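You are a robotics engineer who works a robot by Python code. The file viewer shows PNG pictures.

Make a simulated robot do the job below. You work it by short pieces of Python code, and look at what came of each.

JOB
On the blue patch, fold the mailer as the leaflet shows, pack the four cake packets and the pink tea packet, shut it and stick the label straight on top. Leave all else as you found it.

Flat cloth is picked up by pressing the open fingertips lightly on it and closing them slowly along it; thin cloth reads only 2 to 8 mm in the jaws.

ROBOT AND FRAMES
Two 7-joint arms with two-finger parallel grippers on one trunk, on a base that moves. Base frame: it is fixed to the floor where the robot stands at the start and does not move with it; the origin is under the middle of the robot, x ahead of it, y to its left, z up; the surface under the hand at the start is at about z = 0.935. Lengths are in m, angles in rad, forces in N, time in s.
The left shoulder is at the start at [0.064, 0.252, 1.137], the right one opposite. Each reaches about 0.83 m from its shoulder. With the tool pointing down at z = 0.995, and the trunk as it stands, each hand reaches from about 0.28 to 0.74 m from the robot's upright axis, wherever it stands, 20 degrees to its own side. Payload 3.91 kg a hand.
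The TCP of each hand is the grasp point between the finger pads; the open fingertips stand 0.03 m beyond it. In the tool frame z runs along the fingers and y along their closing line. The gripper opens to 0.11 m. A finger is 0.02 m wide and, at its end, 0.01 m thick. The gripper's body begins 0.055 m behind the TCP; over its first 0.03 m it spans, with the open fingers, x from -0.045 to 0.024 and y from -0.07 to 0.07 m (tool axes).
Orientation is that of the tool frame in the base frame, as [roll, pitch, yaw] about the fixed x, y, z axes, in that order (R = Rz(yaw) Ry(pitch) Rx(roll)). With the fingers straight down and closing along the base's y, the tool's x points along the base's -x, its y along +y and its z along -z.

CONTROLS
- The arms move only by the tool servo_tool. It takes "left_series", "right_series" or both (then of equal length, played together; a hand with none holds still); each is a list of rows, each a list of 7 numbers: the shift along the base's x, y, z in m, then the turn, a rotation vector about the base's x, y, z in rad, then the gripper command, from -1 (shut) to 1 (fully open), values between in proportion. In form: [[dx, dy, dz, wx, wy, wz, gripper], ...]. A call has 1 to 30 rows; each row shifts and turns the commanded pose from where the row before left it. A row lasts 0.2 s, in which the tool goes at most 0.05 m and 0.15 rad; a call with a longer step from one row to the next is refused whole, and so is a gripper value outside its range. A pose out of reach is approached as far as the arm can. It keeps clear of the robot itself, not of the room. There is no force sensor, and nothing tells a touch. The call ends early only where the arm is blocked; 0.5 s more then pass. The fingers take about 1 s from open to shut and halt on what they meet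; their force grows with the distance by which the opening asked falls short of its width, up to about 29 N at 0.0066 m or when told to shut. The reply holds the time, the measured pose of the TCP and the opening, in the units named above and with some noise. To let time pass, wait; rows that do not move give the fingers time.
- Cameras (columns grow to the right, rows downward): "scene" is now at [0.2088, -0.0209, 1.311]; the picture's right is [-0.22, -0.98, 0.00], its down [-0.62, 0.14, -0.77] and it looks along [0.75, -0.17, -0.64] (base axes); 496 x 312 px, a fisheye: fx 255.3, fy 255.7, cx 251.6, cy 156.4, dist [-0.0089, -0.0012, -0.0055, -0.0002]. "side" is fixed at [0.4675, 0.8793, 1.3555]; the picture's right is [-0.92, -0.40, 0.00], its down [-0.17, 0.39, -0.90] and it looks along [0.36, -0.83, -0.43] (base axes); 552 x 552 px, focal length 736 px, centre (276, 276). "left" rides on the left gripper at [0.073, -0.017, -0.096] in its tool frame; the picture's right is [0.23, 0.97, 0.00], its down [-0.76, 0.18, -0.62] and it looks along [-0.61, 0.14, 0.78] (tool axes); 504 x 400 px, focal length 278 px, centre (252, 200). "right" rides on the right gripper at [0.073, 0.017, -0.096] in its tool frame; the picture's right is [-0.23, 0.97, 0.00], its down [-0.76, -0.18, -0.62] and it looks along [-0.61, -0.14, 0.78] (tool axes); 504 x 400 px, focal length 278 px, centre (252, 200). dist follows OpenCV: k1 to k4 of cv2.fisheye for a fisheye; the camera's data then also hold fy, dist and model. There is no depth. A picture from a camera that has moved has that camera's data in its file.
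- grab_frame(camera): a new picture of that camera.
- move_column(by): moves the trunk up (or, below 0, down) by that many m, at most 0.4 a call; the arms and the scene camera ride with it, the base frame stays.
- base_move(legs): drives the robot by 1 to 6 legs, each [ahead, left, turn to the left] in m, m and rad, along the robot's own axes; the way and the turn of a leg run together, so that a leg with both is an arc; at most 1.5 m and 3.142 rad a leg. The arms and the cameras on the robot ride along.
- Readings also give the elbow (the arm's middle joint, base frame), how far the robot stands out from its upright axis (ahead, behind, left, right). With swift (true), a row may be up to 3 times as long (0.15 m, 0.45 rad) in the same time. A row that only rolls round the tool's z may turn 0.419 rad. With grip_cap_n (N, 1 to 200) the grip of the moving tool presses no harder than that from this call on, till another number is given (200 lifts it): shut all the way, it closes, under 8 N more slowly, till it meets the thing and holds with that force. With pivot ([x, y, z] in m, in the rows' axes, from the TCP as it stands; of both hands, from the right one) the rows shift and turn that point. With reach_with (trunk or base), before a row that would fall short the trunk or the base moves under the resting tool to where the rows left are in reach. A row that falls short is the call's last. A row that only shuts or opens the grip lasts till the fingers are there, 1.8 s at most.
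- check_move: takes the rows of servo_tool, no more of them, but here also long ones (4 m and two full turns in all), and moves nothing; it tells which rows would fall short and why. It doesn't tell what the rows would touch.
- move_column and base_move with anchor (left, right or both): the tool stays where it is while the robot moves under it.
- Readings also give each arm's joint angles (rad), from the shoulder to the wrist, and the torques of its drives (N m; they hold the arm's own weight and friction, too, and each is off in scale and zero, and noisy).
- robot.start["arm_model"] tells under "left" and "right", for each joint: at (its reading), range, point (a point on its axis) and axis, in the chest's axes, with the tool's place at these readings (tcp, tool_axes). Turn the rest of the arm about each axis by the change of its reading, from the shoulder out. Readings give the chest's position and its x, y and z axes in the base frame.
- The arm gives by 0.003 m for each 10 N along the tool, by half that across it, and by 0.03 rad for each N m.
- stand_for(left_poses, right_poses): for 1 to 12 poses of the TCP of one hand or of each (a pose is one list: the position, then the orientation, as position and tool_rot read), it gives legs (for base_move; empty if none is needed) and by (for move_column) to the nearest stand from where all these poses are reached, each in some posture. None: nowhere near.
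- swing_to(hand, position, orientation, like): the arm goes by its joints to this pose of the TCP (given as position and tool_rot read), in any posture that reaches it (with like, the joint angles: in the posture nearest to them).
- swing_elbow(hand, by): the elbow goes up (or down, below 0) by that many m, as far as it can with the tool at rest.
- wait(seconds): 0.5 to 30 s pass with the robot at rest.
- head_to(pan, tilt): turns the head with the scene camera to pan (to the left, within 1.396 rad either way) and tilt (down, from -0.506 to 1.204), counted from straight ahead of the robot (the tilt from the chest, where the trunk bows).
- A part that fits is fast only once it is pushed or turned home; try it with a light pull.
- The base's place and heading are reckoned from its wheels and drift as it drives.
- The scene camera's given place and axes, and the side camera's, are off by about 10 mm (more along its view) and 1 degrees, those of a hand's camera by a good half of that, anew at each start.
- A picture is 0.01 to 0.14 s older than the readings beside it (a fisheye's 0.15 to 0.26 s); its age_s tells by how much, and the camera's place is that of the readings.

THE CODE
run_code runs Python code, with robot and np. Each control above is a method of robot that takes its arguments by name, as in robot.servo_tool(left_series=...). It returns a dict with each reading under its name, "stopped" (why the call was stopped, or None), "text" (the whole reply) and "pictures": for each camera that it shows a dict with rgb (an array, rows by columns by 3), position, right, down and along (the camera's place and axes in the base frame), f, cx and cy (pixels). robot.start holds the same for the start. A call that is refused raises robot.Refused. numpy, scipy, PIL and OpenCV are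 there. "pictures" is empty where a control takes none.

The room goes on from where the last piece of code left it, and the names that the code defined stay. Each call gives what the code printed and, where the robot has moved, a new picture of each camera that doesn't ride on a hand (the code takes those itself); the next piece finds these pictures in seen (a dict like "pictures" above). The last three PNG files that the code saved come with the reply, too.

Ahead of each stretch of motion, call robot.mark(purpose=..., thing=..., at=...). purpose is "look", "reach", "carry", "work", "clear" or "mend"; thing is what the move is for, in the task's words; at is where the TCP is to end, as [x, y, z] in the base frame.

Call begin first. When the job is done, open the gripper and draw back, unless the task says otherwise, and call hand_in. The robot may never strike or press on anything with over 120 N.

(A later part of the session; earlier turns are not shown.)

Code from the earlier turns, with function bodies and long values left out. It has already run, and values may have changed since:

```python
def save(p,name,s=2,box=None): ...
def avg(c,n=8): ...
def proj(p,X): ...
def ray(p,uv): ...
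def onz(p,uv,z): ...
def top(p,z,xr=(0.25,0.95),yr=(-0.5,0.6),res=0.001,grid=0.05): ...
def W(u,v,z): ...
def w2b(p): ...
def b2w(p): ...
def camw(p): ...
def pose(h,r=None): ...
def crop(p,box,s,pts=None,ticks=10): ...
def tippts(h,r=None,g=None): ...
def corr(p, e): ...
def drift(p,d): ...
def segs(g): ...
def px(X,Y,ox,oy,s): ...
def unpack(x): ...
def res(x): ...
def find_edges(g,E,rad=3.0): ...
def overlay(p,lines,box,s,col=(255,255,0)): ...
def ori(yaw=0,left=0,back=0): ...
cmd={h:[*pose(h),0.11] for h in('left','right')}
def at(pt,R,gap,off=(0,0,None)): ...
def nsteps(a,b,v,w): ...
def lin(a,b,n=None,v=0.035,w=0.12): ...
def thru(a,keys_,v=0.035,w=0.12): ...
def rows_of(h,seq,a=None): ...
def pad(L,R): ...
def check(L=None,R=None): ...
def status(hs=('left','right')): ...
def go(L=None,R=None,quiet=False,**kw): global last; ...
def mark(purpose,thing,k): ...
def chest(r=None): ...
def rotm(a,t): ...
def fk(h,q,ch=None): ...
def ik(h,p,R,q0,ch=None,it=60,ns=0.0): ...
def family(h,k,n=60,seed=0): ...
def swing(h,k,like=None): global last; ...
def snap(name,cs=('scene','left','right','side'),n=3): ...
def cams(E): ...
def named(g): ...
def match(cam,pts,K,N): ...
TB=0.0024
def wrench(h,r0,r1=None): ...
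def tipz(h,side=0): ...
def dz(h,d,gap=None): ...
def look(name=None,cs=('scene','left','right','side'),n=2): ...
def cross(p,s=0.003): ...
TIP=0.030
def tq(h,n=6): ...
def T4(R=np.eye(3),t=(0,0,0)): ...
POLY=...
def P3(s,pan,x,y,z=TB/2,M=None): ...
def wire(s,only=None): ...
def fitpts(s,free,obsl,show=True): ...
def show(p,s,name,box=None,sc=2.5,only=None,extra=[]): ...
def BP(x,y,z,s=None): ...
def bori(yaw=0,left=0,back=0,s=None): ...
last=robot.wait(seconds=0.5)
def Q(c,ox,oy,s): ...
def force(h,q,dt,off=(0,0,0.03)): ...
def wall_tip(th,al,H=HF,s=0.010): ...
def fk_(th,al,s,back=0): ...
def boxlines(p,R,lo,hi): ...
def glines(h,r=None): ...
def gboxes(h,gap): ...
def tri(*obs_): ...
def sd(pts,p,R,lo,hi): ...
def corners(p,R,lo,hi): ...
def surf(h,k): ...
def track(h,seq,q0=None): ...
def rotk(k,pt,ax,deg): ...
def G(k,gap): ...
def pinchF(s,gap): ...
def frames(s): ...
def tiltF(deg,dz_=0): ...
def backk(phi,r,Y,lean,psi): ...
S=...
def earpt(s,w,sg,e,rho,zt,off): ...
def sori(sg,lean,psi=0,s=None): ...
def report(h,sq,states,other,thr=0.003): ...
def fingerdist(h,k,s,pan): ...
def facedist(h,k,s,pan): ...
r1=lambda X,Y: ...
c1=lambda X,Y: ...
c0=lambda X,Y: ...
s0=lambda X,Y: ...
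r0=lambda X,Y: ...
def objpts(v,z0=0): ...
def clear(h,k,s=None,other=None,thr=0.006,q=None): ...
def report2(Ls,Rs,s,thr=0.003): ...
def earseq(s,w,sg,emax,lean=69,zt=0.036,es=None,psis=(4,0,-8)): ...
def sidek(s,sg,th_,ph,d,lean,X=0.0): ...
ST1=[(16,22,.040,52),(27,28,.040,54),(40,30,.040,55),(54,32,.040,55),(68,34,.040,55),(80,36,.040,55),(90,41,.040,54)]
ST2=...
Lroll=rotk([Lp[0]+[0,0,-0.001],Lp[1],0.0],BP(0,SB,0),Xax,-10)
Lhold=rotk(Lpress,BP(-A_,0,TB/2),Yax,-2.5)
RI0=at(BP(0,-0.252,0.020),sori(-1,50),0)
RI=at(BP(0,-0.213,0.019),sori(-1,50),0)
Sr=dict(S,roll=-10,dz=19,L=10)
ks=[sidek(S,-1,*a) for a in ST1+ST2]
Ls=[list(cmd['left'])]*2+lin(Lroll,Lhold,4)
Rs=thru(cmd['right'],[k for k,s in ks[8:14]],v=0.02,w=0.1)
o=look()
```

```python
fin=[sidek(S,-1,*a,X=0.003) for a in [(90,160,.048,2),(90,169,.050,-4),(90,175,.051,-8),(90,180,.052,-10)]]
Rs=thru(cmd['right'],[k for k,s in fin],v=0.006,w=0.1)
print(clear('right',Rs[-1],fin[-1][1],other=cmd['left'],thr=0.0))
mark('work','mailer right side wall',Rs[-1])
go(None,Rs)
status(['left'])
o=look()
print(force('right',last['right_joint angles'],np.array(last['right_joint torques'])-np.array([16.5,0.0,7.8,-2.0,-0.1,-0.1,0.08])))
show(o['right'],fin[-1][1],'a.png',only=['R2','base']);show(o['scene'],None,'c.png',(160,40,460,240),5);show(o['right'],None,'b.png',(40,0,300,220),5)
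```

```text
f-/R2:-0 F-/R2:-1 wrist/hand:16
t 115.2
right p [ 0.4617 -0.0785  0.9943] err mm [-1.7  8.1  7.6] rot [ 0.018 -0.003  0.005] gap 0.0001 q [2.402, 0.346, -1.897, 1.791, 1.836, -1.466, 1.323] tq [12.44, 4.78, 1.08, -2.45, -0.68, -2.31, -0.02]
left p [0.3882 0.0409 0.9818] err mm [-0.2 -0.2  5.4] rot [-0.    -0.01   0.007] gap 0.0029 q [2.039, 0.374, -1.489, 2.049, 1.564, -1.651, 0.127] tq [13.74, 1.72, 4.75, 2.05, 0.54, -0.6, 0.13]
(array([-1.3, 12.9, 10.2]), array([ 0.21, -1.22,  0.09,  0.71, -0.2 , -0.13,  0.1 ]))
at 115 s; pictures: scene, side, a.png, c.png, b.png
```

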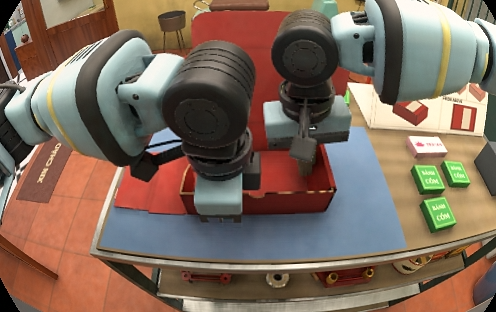

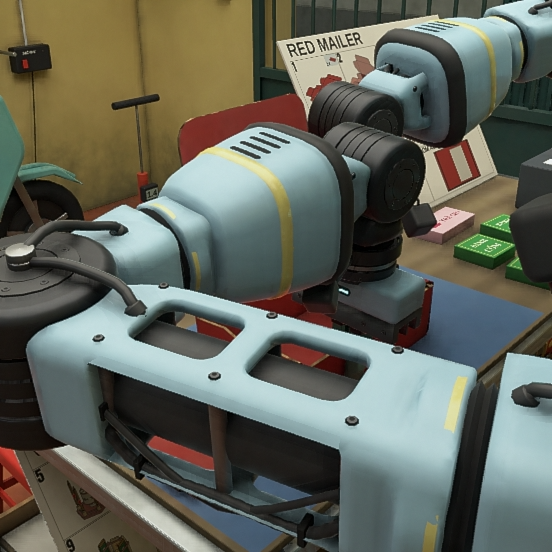

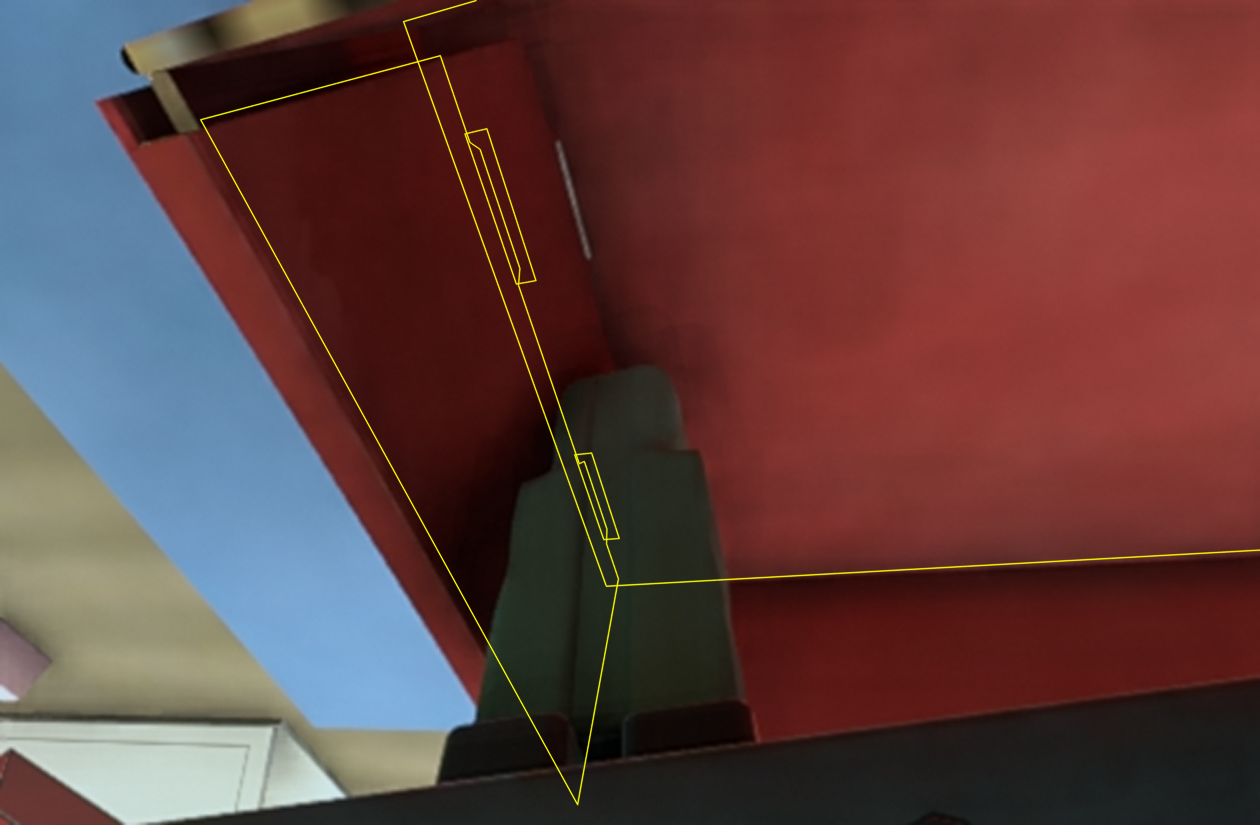

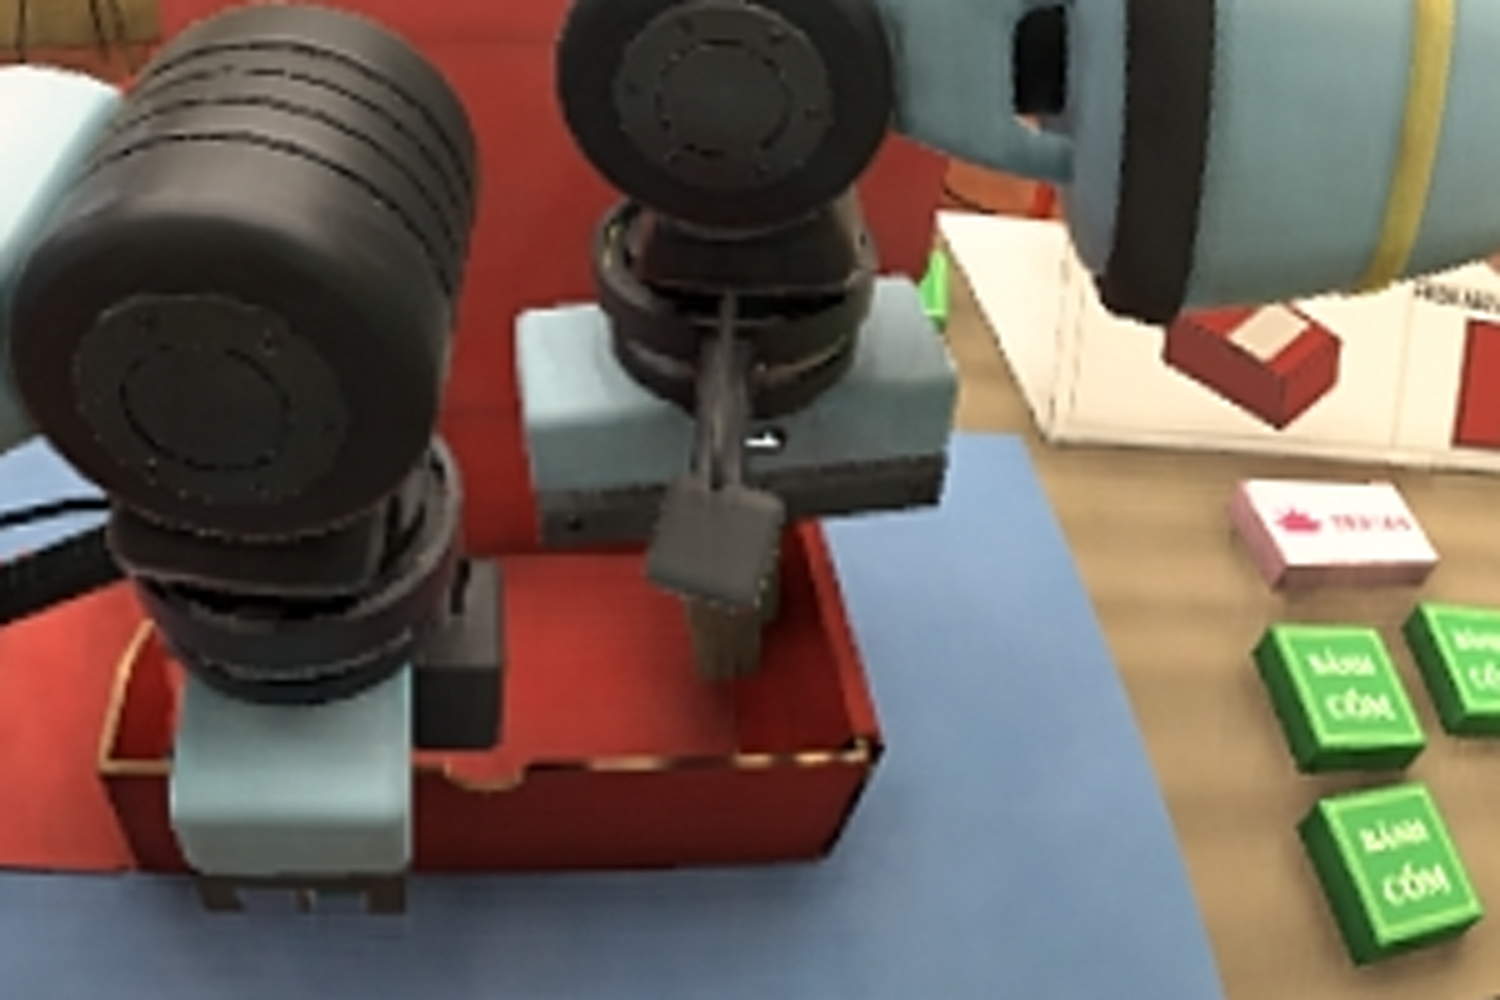

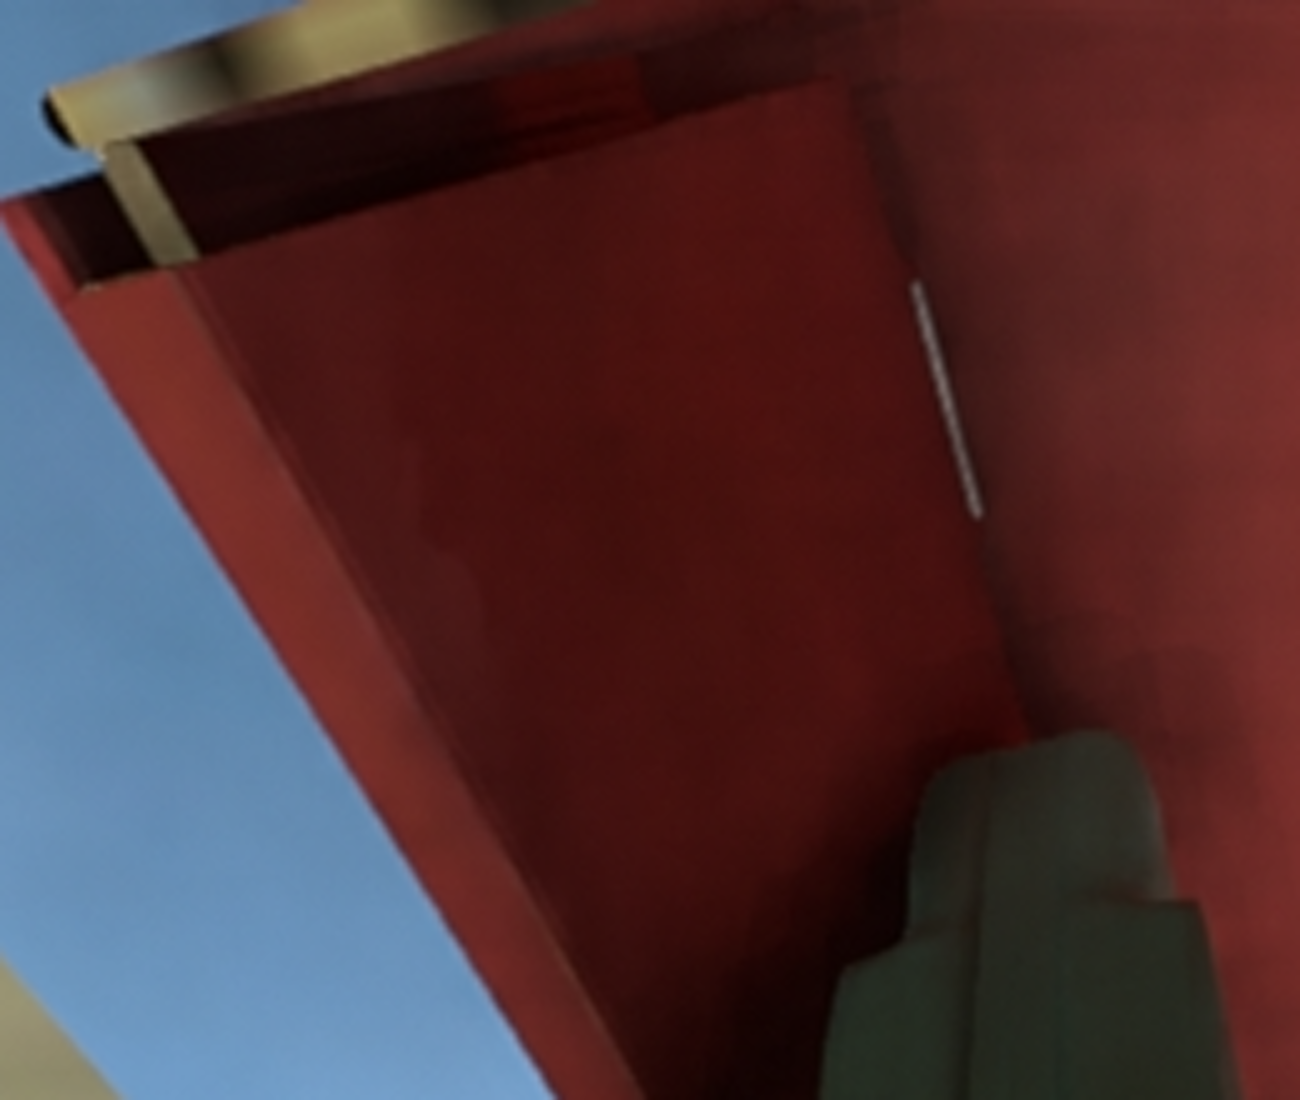

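```python
status()
import inspect
print(S)
print(ST1, ST2)
C=look('n0',['scene','side','left','right'])
```

```text
left p [0.3882 0.0409 0.9818] err mm [-0.2 -0.2  5.4] rot [-0.    -0.01   0.007] gap 0.0029 q [2.039, 0.374, -1.489, 2.049, 1.564, -1.651, 0.127] tq [13.74, 1.72, 4.75, 2.05, 0.54, -0.6, 0.13]
right p [ 0.4617 -0.0785  0.9943] err mm [-1.7  8.1  7.6] rot [ 0.018 -0.003  0.005] gap 0.0001 q [2.402, 0.346, -1.897, 1.791, 1.836, -1.466, 1.323] tq [12.44, 4.78, 1.08, -2.45, -0.68, -2.31, -0.02]
{'cx': 0.458, 'cy': -0.001, 'yaw': 1.6, 'F': 87.5, 'B': 81, 'FL': 94, 'FR': 91, 'BL': 88, 'BR': 91, 'L': 0, 'R': 0, 'L1': 0, 'R1': 0, 'L2': 0, 'R2': 0, 'Lid': -2.723904011484663, 'T': 8.682208935313512e-19, 'DL': 3, 'DR': 0, 'pitch': 0, 'dz': 0, 'roll': 0}
[(16, 22, 0.04, 52), (27, 28, 0.04, 54), (40, 30, 0.04, 55), (54, 32, 0.04, 55), (68, 34, 0.04, 55), (80, 36, 0.04, 55), (90, 41, 0.04, 54)] [(91, 58, 0.04, 52), (91, 75, 0.041, 48), (91, 92, 0.042, 42), (91, 108, 0.043, 35), (91, 123, 0.044, 27), (90.5, 137, 0.045, 19), (90, 150, 0.046, 10), (90, 161, 0.047, 2), (90, 170, 0.048, -5), (90, 176, 0.049, -10), (90, 181, 0.05, -12)]
at 115 s; pictures: none, as the robot has not moved
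```

```python
for c in ['scene','side','left','right']:
    print(c,C[c]['rgb'].shape, np.round(C[c]['position'],3) if 'position' in C[c] else C[c].keys())
show(C['scene'],None,'a.png',sc=2.5)
show(C['left'],None,'b.png',box=(0,0,504,400),sc=2.2)
show(C['right'],None,'c.png',box=(0,0,504,400),sc=2.2)
print(POLY)
```

```text
scene (312, 496, 3) [0.201 0.007 1.291]
side (552, 552, 3) [0.042 0.523 1.357]
left (400, 504, 3) [0.367 0.106 1.072]
right (400, 504, 3) [ 0.391 -0.054  1.075]
{'base': [(-0.0665, -0.108), (0.0665, -0.108), (0.0665, 0.108), (-0.0665, 0.108)], 'F': [(-0.0665, 0.1055), (-0.13, 0.1055), (-0.13, 0.011), (-0.122, 0.008), (-0.119, 0), (-0.122, -0.008), (-0.13, -0.011), (-0.13, -0.1055), (-0.0665, -0.1055)], 'B': [(0.0665, 0.1055), (0.13, 0.1055), (0.1315, 0.0975), (0.1315, -0.0975), (0.13, -0.1055), (0.0665, -0.1055)], 'Lid': [(0.1315, 0.0975), (0.259, 0.0975), (0.259, -0.0975), (0.1315, -0.0975)], 'T': [(0.259, 0.093), (0.3, 0.092), (0.311, 0.086), (0.315, 0.076), (0.315, -0.076), (0.311, -0.086), (0.3, -0.092), (0.259, -0.093)], 'FL': [(-0.07, 0.1055), (-0.128, 0.1055), (-0.1255, 0.1435), (-0.1125, 0.168), (-0.073, 0.168), (-0.07, 0.165)], 'BL': [(0.07, 0.1055), (0.128, 0.1055), (0.1255, 0.1435), (0.1125, 0.168), (0.073, 0.168), (0.07, 0.165)], 'L': [(-0.068, 0.108), (0.068, 0.108), (0.068, 0.1725), (-0.068, 0.1725)], 'L1': [(-0.0645, 0.1725), (0.0645, 0.1725), (0.0645, 0.179), (-0.0645, 0.179)], 'L2': [(-0.0645, 0.179), (0.0645, 0.179), (0.061, 0.2395), (0.048, 0.2395), (0.046, 0.243), (0.024, 0.243), (0.022, 0.2395), (-0.022, 0.2395), (-0.024, 0.243), (-0.046, 0.243), (-0.048, 0.2395), (-0.061, 0.2395)], 'DL': [(0.1315, 0.0975), (0.138, 0.111), (0.15, 0.126), (0.168, 0.141), (0.189, 0.151), (0.233, 0.151), (0.251, 0.0975)], 'FR': [(-0.07, -0.1055), (-0.128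, -0.1055), (-0.1255, -0.1435), (-0.1125, -0.168), (-0.073, -0.168), (-0.07, -0.165)], 'BR': [(0.07, -0.1055), (0.128, -0.1055), (0.1255, -0.1435), (0.1125, -0.168), (0.073, -0.168), (0.07, -0.165)], 'R': [(-0.068, -0.108), (0.068, -0.108), (0.068, -0.1725), (-0.068, -0.1725)], 'R1': [(-0.0645, -0.1725), (0.0645, -0.1725), (0.0645, -0.179), (-0.0645, -0.179)], 'R2': [(-0.0645, -0.179), (0.0645, -0.179), (0.061, -0.2395), (0.048, -0.2395), (0.046, -0.243), (0.024, -0.243), (0.022, -0.2395), (-0.022, -0.2395), (-0.024, -0.243), (-0.046, -0.243), (-0.048, -0.2395), (-0.061, -0.2395)], 'DR': [(0.1315, -0.0975), (0.138, -0.111), (0.15, -0.126), (0.168, -0.141), (0.189, -0.151), (0.233, -0.151), (0.251, -0.0975)]}
at 115 s; pictures: a.png, b.png, c.png
```

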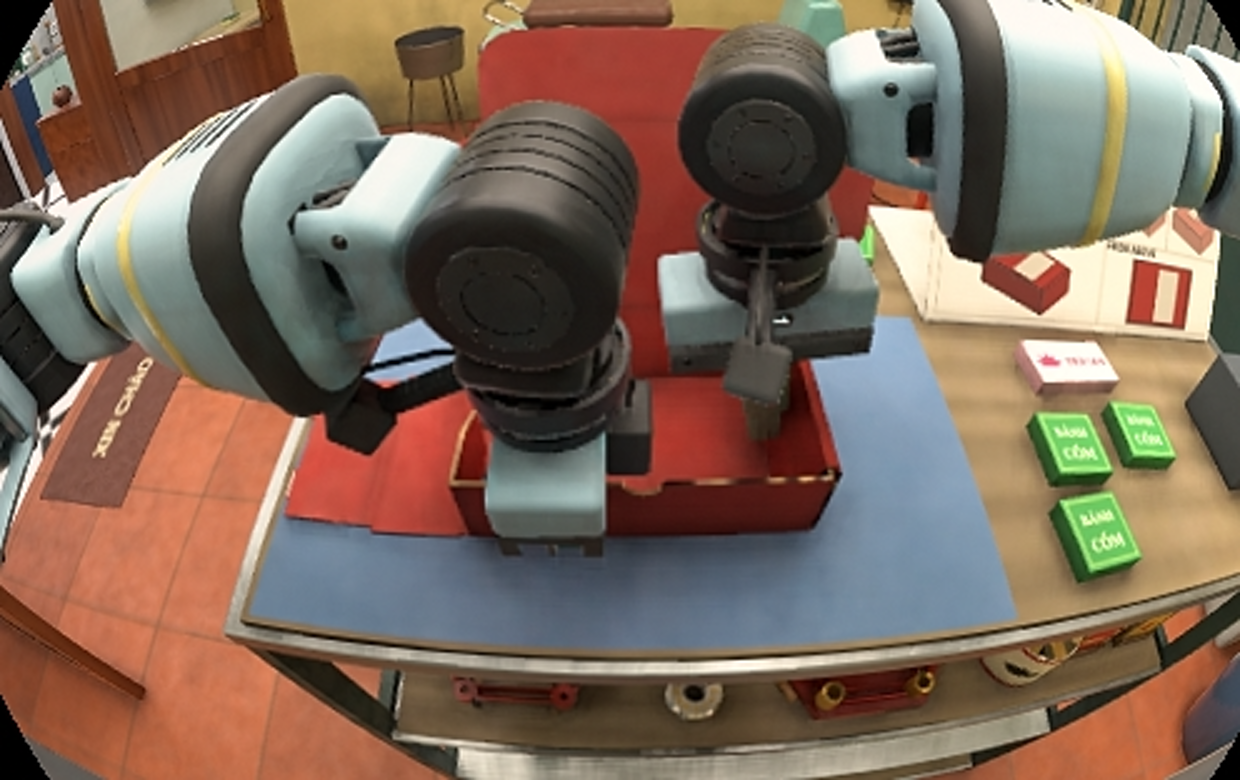

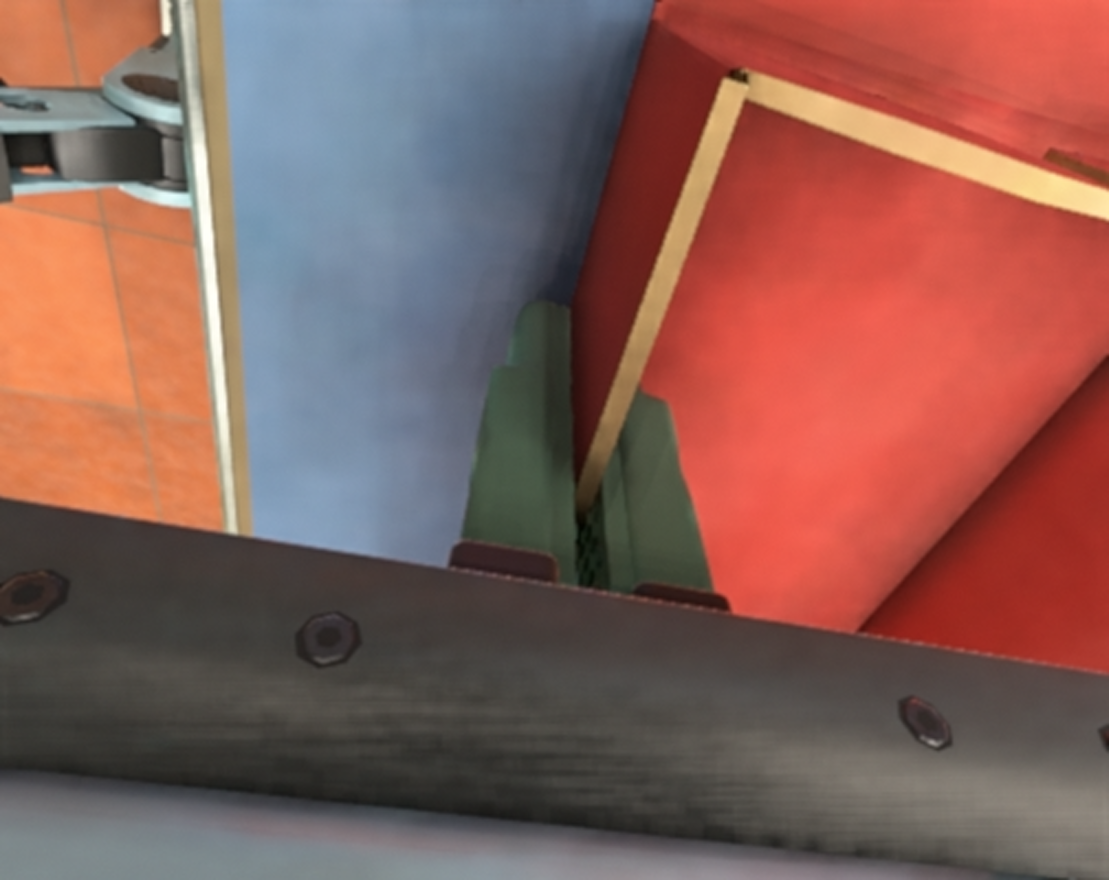

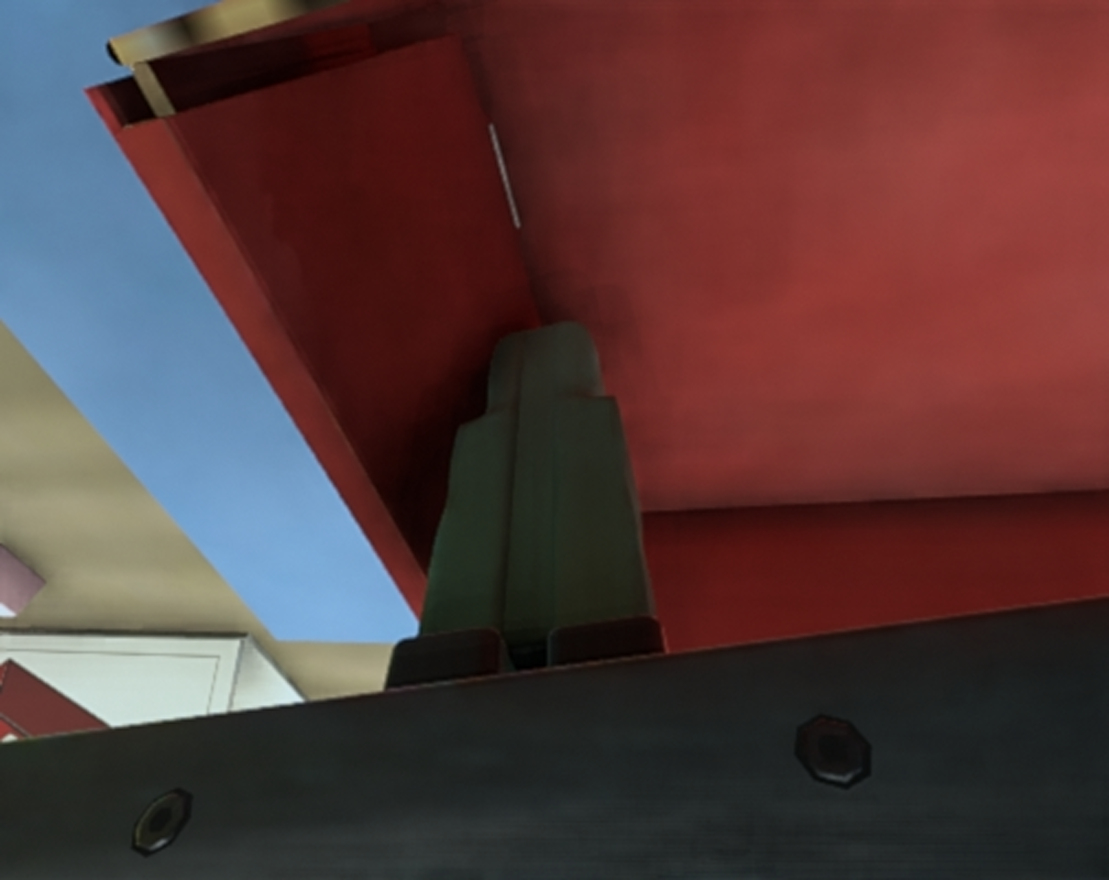

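```python
C=look('n0',['scene','side','left','right'],n=4)
def gam(p,g=0.6):
    q=dict(p);q['rgb']=(255*(np.asarray(p['rgb'],float)/255)**g).astype(np.uint8);return q
show(gam(C['right']),None,'a.png',box=(20,0,280,160),sc=5)
show(gam(C['scene']),None,'b.png',box=(270,120,360,230),sc=9)
show(C['side'],None,'c.png',box=(0,0,552,552),sc=2)
```

```text
at 115 s; pictures: a.png, b.png, c.png
```

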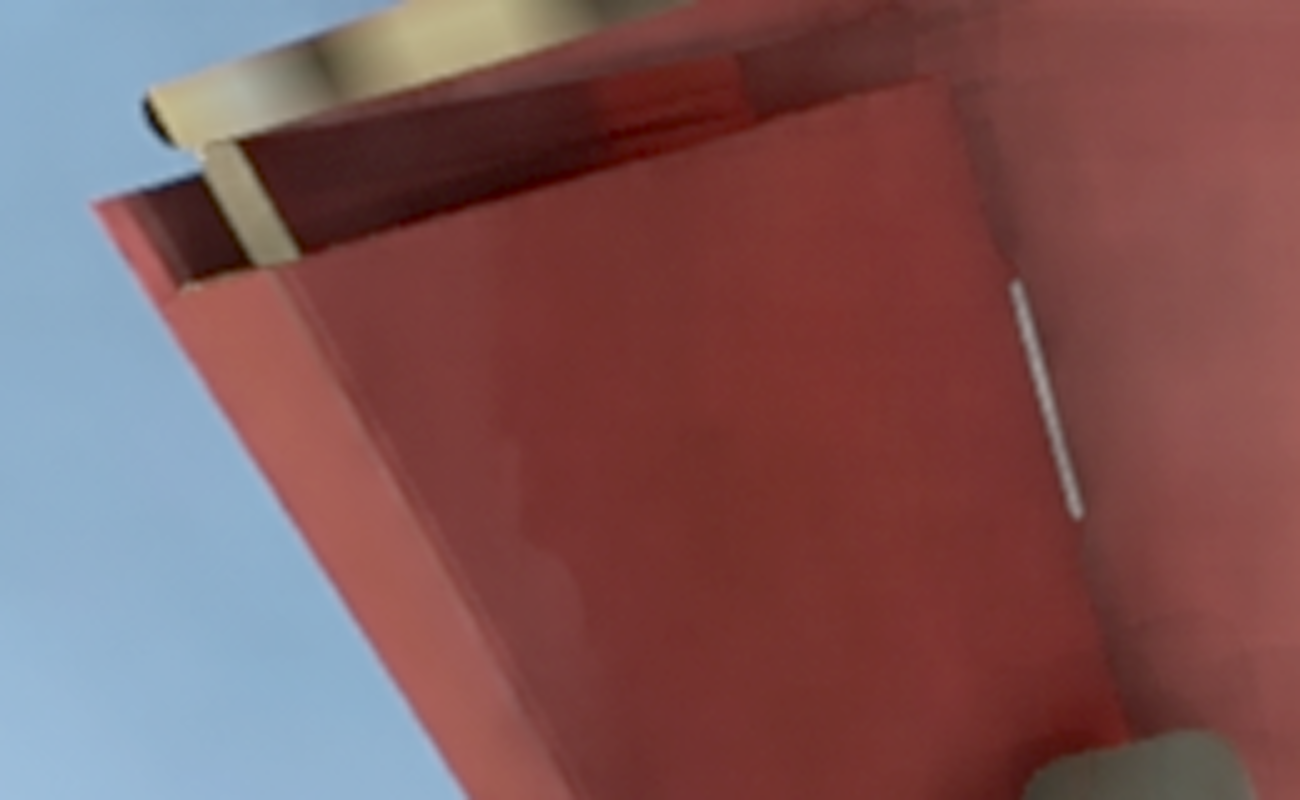

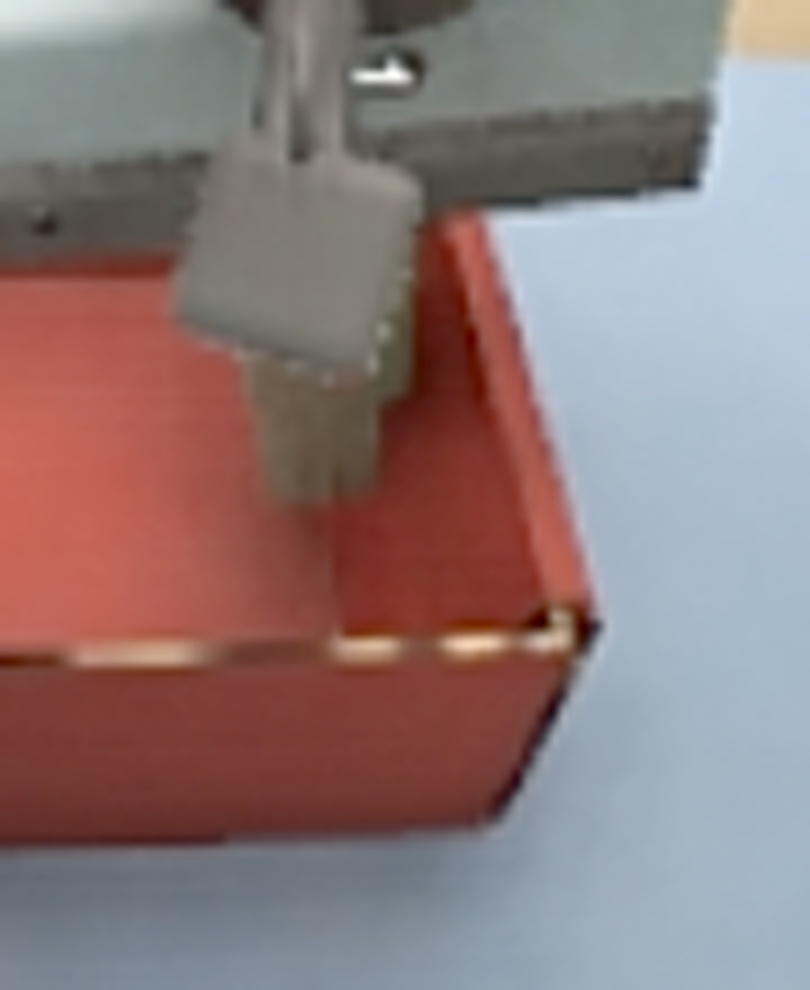

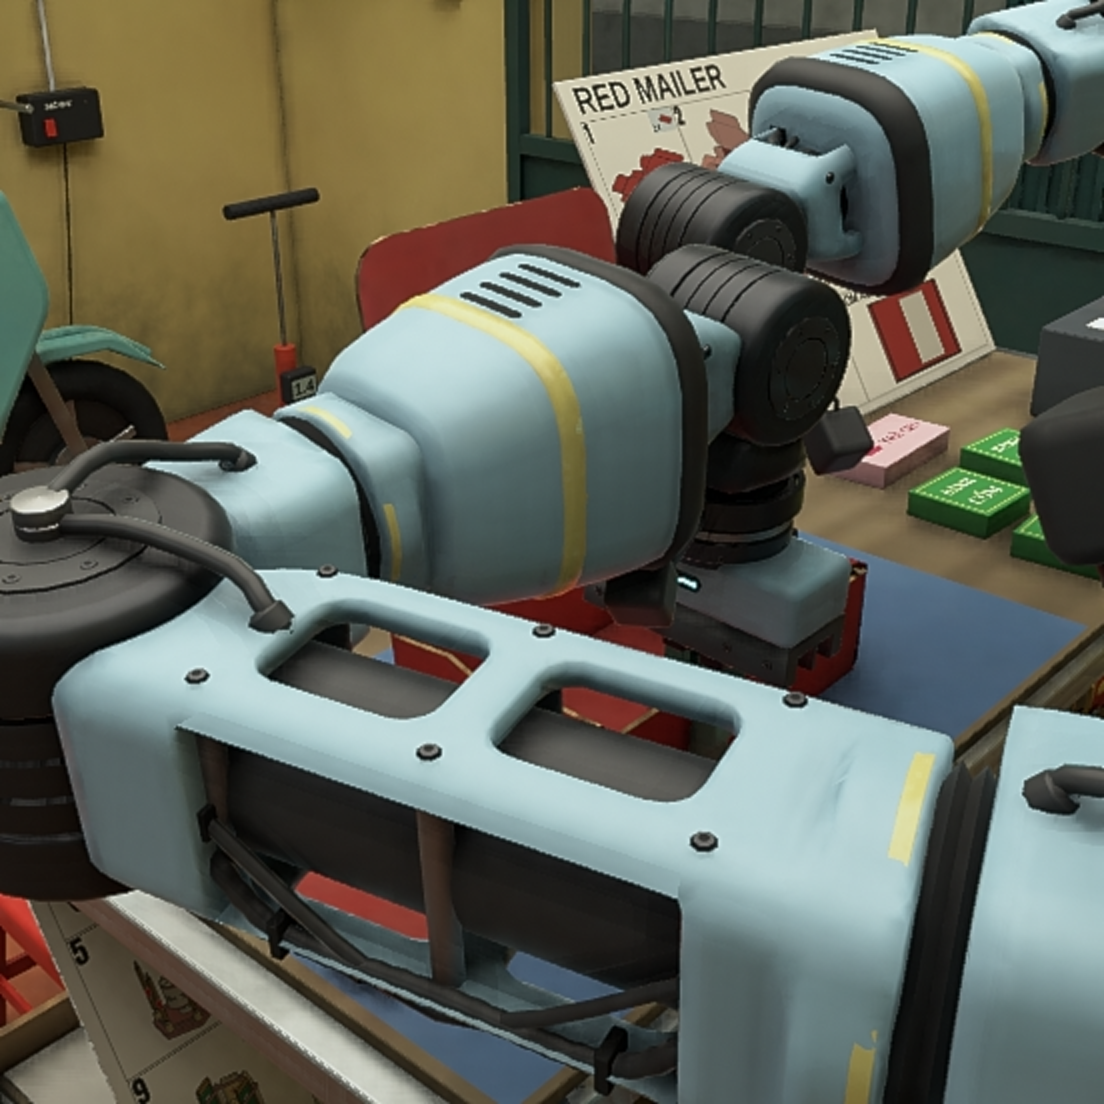

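```python
q=Q(C['right'],20,0,5);qs=Q(C['scene'],270,120,9)
ob=[q('R',(-0.068,-0.1725,-TB/2),92,205),q('R1',(-0.0645,-0.1725,-TB/2),175,292),q('R1',(-0.0645,-0.179,-TB/2),272,265),q('R2',(-0.061,-0.2395,-TB/2),940,72),
 q('R2',(-0.046,-0.2425,0),1016,282),q('R2',(-0.024,-0.2425,0),1078,517),q('F',(-0.13,-0.1055,-TB/2),150,93),q('FR',(-0.128,-0.1055,TB/2),240,140),q('FR',(-0.07,-0.1055,TB/2),735,55)]
s0=dict(S,R=88,R1=85,R2=80)
s1=fitpts(s0,['cx','cy','R','R1','R2','F'],ob)
s2=fitpts(s0,['cx','cy','R','R1','R2','F','yaw'],ob+[qs('F',(-0.13,-0.1055,0),570,642),qs('F',(-0.0665,-0.1055,-TB/2),495,822),qs('R',(-0.068,-0.1725,-TB/2),600,622)])
show(gam(C['right']),s2,'a.png',box=(20,0,340,300),sc=4,only=['base','F','FR','BR','R','R1','R2','B'])
show(gam(C['scene']),s2,'b.png',box=(170,120,360,230),sc=6,only=['base','F','FR','BR','R','R1','R2','B'])
for s in (s1,s2):
    Bi=np.linalg.inv(frames(s)['base'])
    for nm,pan,pt in [('outer top','R',(0,-0.1725,0)),('bridge in','R1',(0,-0.179,0)),('edge','R2',(0,-0.2395,0)),('tab','R2',(0,-0.243,0)),('ear top','FR',(-0.128,-0.1055,0)),('ear top2','FR',(-0.1255,-0.1435,0))]:
        print(nm,np.round((Bi@np.r_[P3(s,pan,*pt),1])[:3]*1e3,1))
    k=pose('right');tp=k[0]+k[1]@[0,0,TIP];print('tip',np.round((Bi@np.r_[tp,1])[:3]*1e3,1),facedist('right',[k[0],k[1],0],s,'R2'))
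```

```text
{'cx': 0.4585, 'cy': -0.0018, 'R': 88.5786, 'R1': 92.3478, 'R2': 74.5428, 'F': 86.8172} [3.3, 1.1, -2.9, 0.1, 0.1, -0.6, 1.9, 0.6, -1.2, -1.2, -0.1, 1.7, 3.6, 1.3, -1.0, -4.3, -1.2, -2.7]
{'cx': 0.457, 'cy': -0.0009, 'R': 89.0669, 'R1': 86.6304, 'R2': 80.6018, 'F': 86.8498, 'yaw': 2.4539} [5.3, 1.2, -1.0, 0.1, 0.1, -0.3, 0.9, 0.3, -1.6, -1.5, 0.2, 1.5, 3.6, 1.8, -1.0, -3.9, -1.2, -2.6, 1.3, 0.8, -1.5, 2.0, 1.0, 1.3]
outer top [   0.  -109.6   64.5]
bridge in [  -0.  -103.1   64.4]
edge [  0.  -87.9   5.8]
tab [  0.  -87.    2.4]
ear top [ -69.9 -105.5   61.4]
ear top2 [ -31.8 -104.8   61. ]
tip [  1.2 -81.5  20. ] 0.0005577267563993194
outer top [   0.  -109.1   64.5]
bridge in [   0.  -102.6   65. ]
edge [  0.  -88.2   6.2]
tab [  0.  -87.4   2.8]
ear top [ -69.9 -105.5   61.4]
ear top2 [ -31.8 -104.8   61. ]
tip [  1.5 -82.5  20. ] -0.0005068718704406493
at 115 s; pictures: a.png, b.png
```

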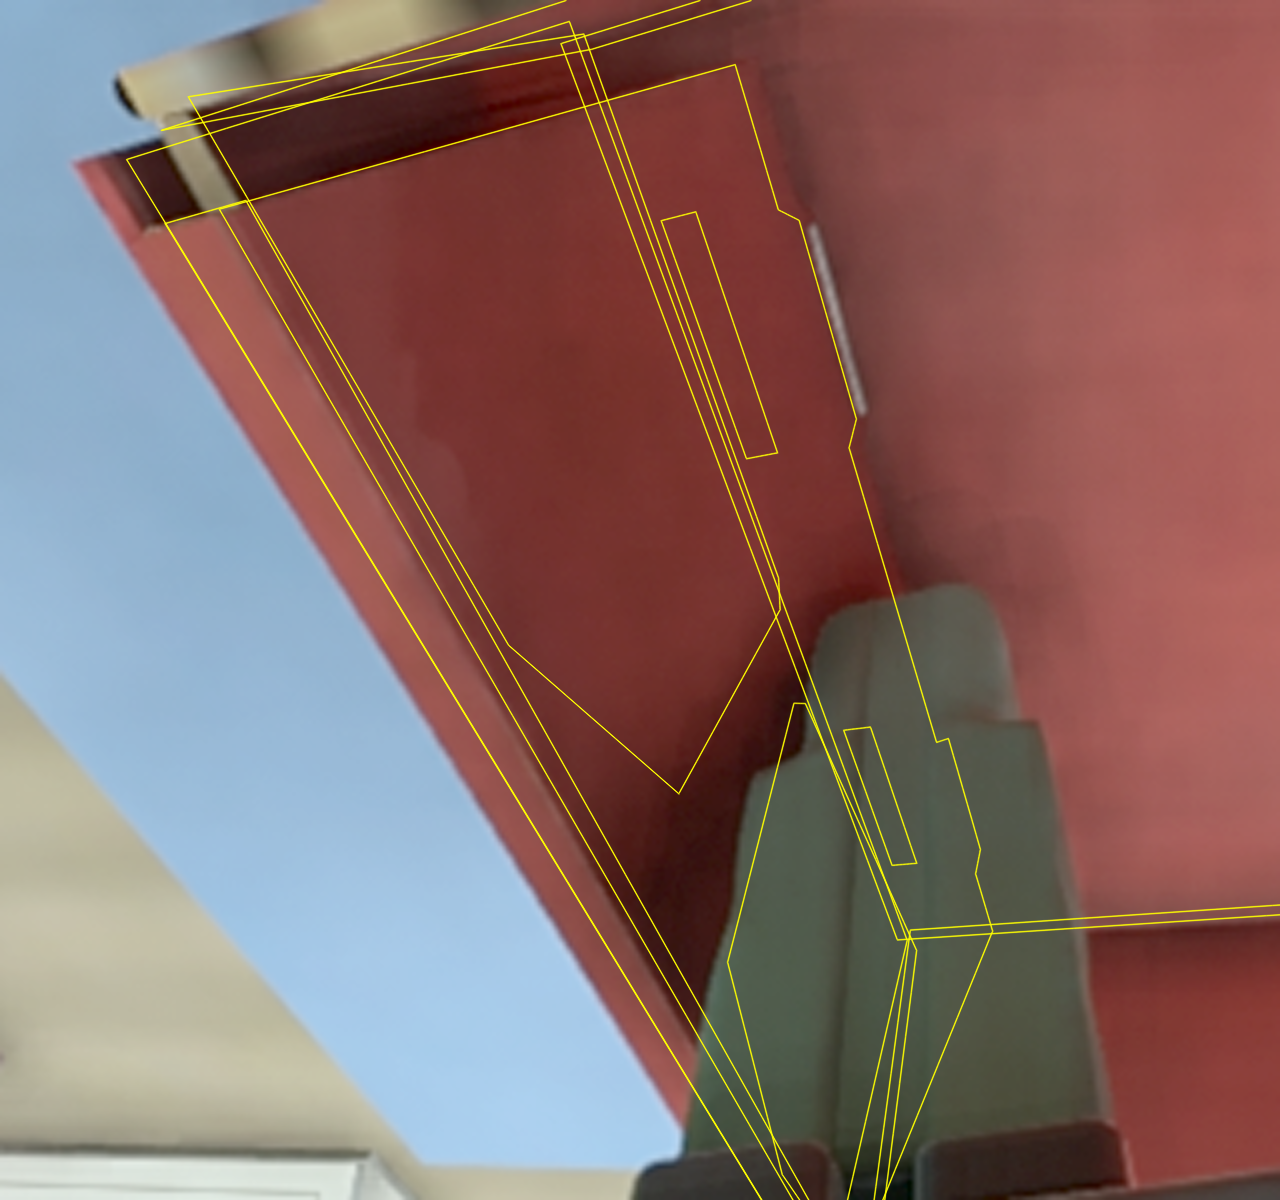

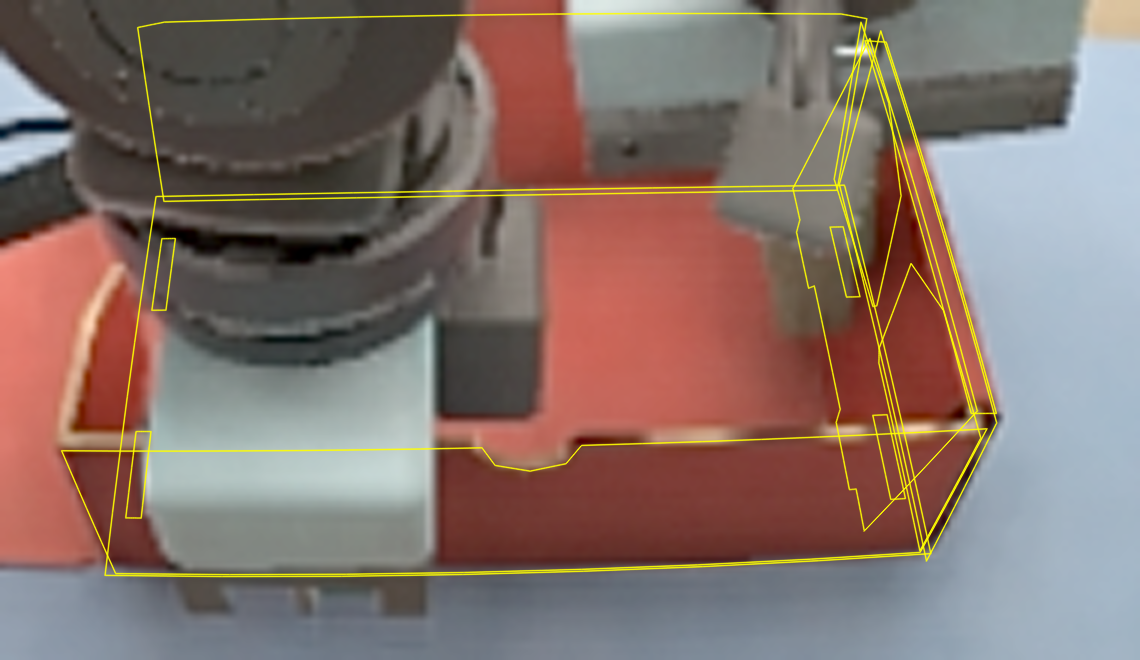

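```python
S.update(cx=0.458,cy=-0.0013,yaw=1.8,R=89,R1=89,R2=78,F=87)
k0=cmd['right'];Yb=BP(0,1,0)-BP(0,0,0);Xb=BP(1,0,0)-BP(0,0,0)
k1=[k0[0]+np.array([0,0,0.010])-Yb*0.001,k0[1],0.0]
mark('work','right inner side panel of the mailer',k1)
go(R=lin(k0,k1,3)+[k1])
status(['left'])
C=look('n1',['scene','right'],n=3)
show(gam(C['right']),S,'a.png',box=(0,0,340,300),sc=3.5,only=['base','R2'])
show(gam(C['scene']),None,'b.png',box=(170,120,360,230),sc=6)
```

```text
t 116.1
right p [ 0.4607 -0.0826  0.9974] err mm [-2.7  5.   0.7] rot [0.011 0.001 0.005] gap 0.0001 q [2.407, 0.351, -1.894, 1.792, 1.843, -1.48, 1.319] tq [18.31, 3.88, 6.02, -4.02, -0.98, -1.8, -0.03]
left p [0.3891 0.0388 0.9821] err mm [ 0.7 -2.3  5.7] rot [-0.007 -0.011 -0.001] gap 0.0029 q [2.039, 0.375, -1.484, 2.054, 1.562, -1.646, 0.124] tq [12.92, 3.23, 4.23, 1.71, 0.36, -1.14, 0.2]
at 116 s; pictures: scene, side, a.png, b.png
```

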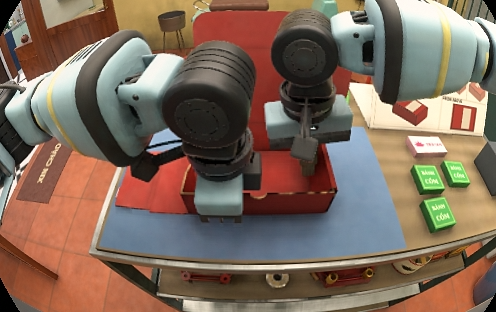

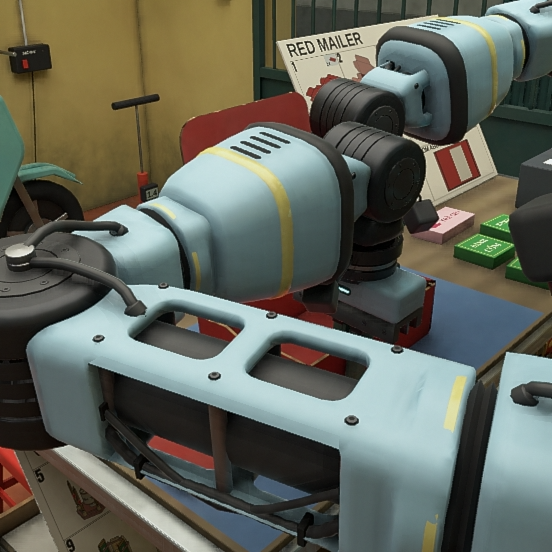

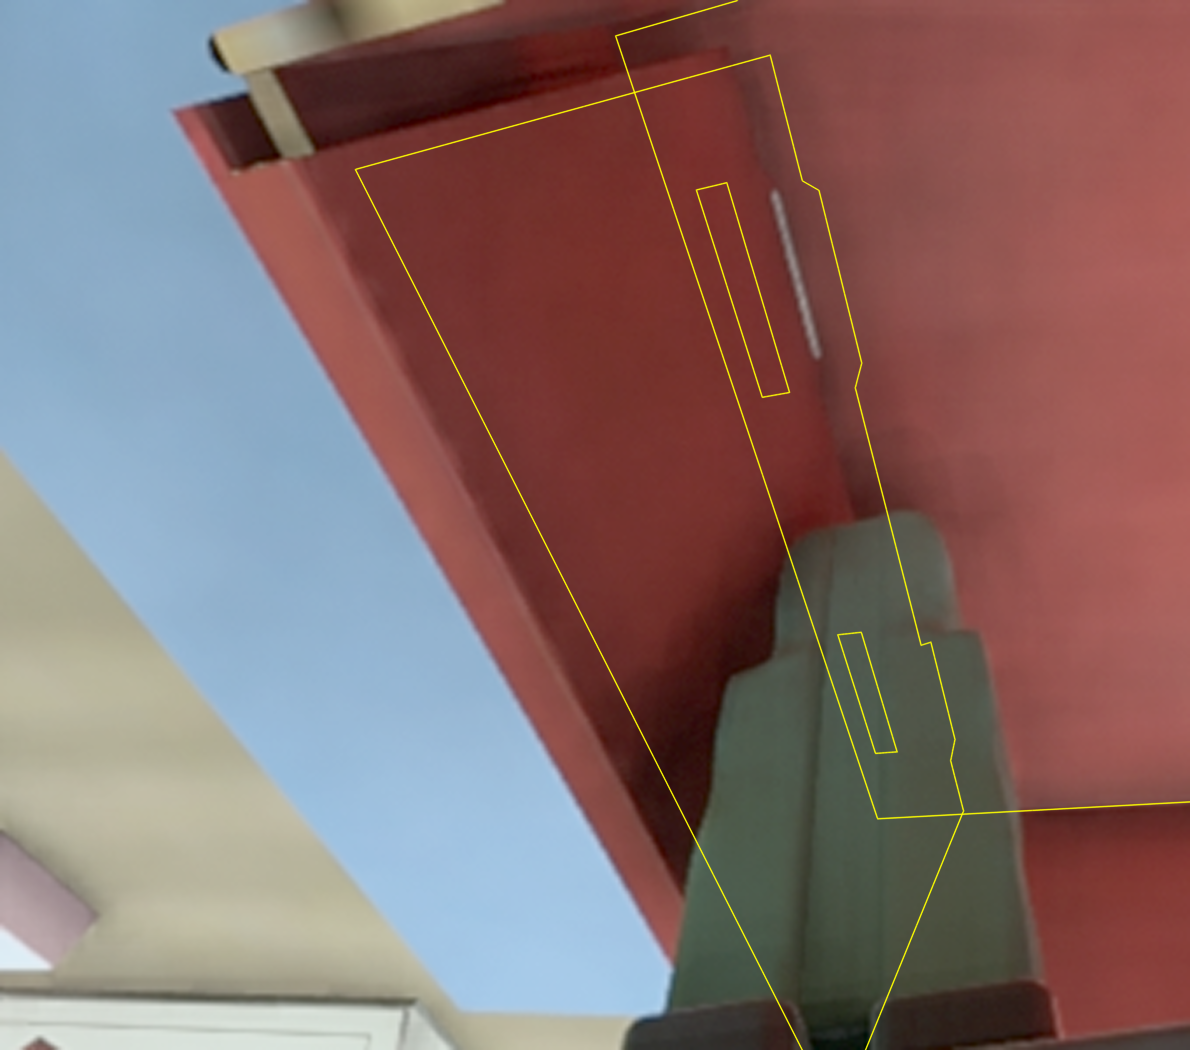

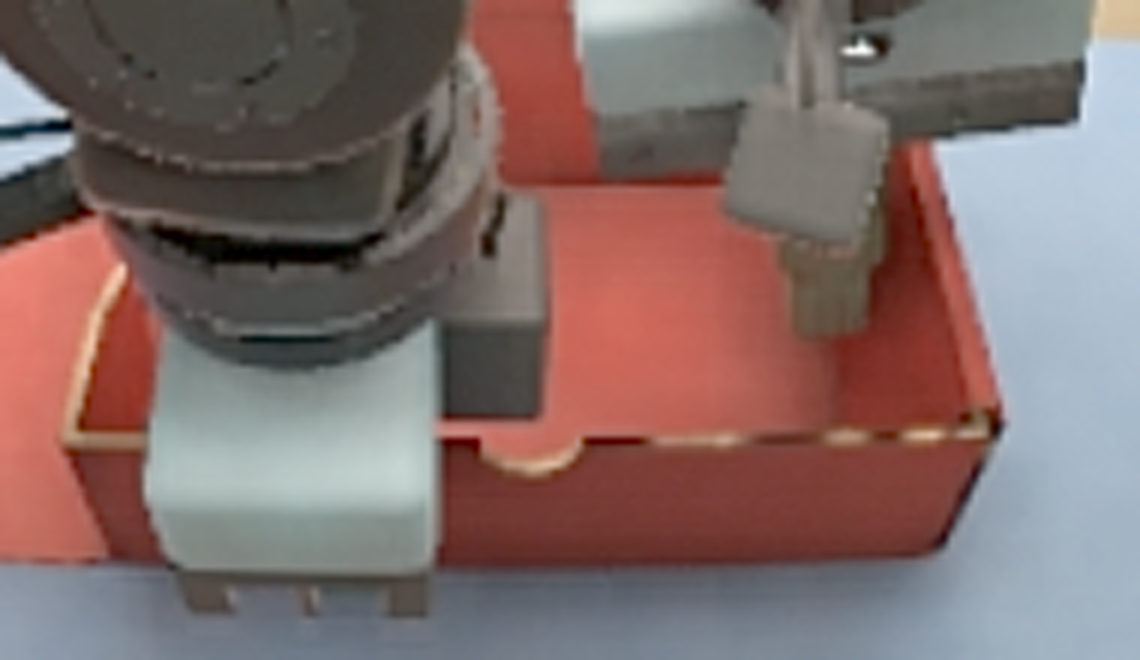

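```python
k0=cmd['right'];l0=cmd['left']
k1=[k0[0]-Yb*0.009+Xb*0.001,k0[1],0.0]
l1=[l0[0]+Yb*0.006-Xb*0.001,l0[1],l0[2]]
print(l0[2])
mark('work','right inner side panel of the mailer',k1)
go(L=lin(l0,l1,4)+[l1],R=lin(k0,k1,4)+[k1])
C=look('n2',['scene','right','left'],n=3)
show(gam(C['right']),None,'a.png',box=(0,0,340,300),sc=3.5)
show(gam(C['scene']),None,'b.png',box=(130,120,360,230),sc=5)
show(gam(C['left']),None,'c.png',box=(100,0,504,300),sc=2.5)
```

```text
0.0
t 117.2
left p [0.3892 0.0408 0.9822] err mm [ 1.9 -6.3  5.8] rot [-0.003 -0.016 -0.007] gap 0.0029 q [2.039, 0.379, -1.485, 2.058, 1.562, -1.649, 0.119] tq [13.28, 6.66, 2.83, 1.96, 1.05, -2.99, 0.31]
right p [ 0.4604 -0.0898  0.9983] err mm [-4.3  6.8  1.6] rot [0.019 0.004 0.008] gap 0.0001 q [2.409, 0.372, -1.892, 1.805, 1.843, -1.48, 1.309] tq [17.38, 6.15, 3.11, -4.79, -1.85, -3.02, -0.06]
at 117 s; pictures: scene, side, a.png, b.png, c.png
```

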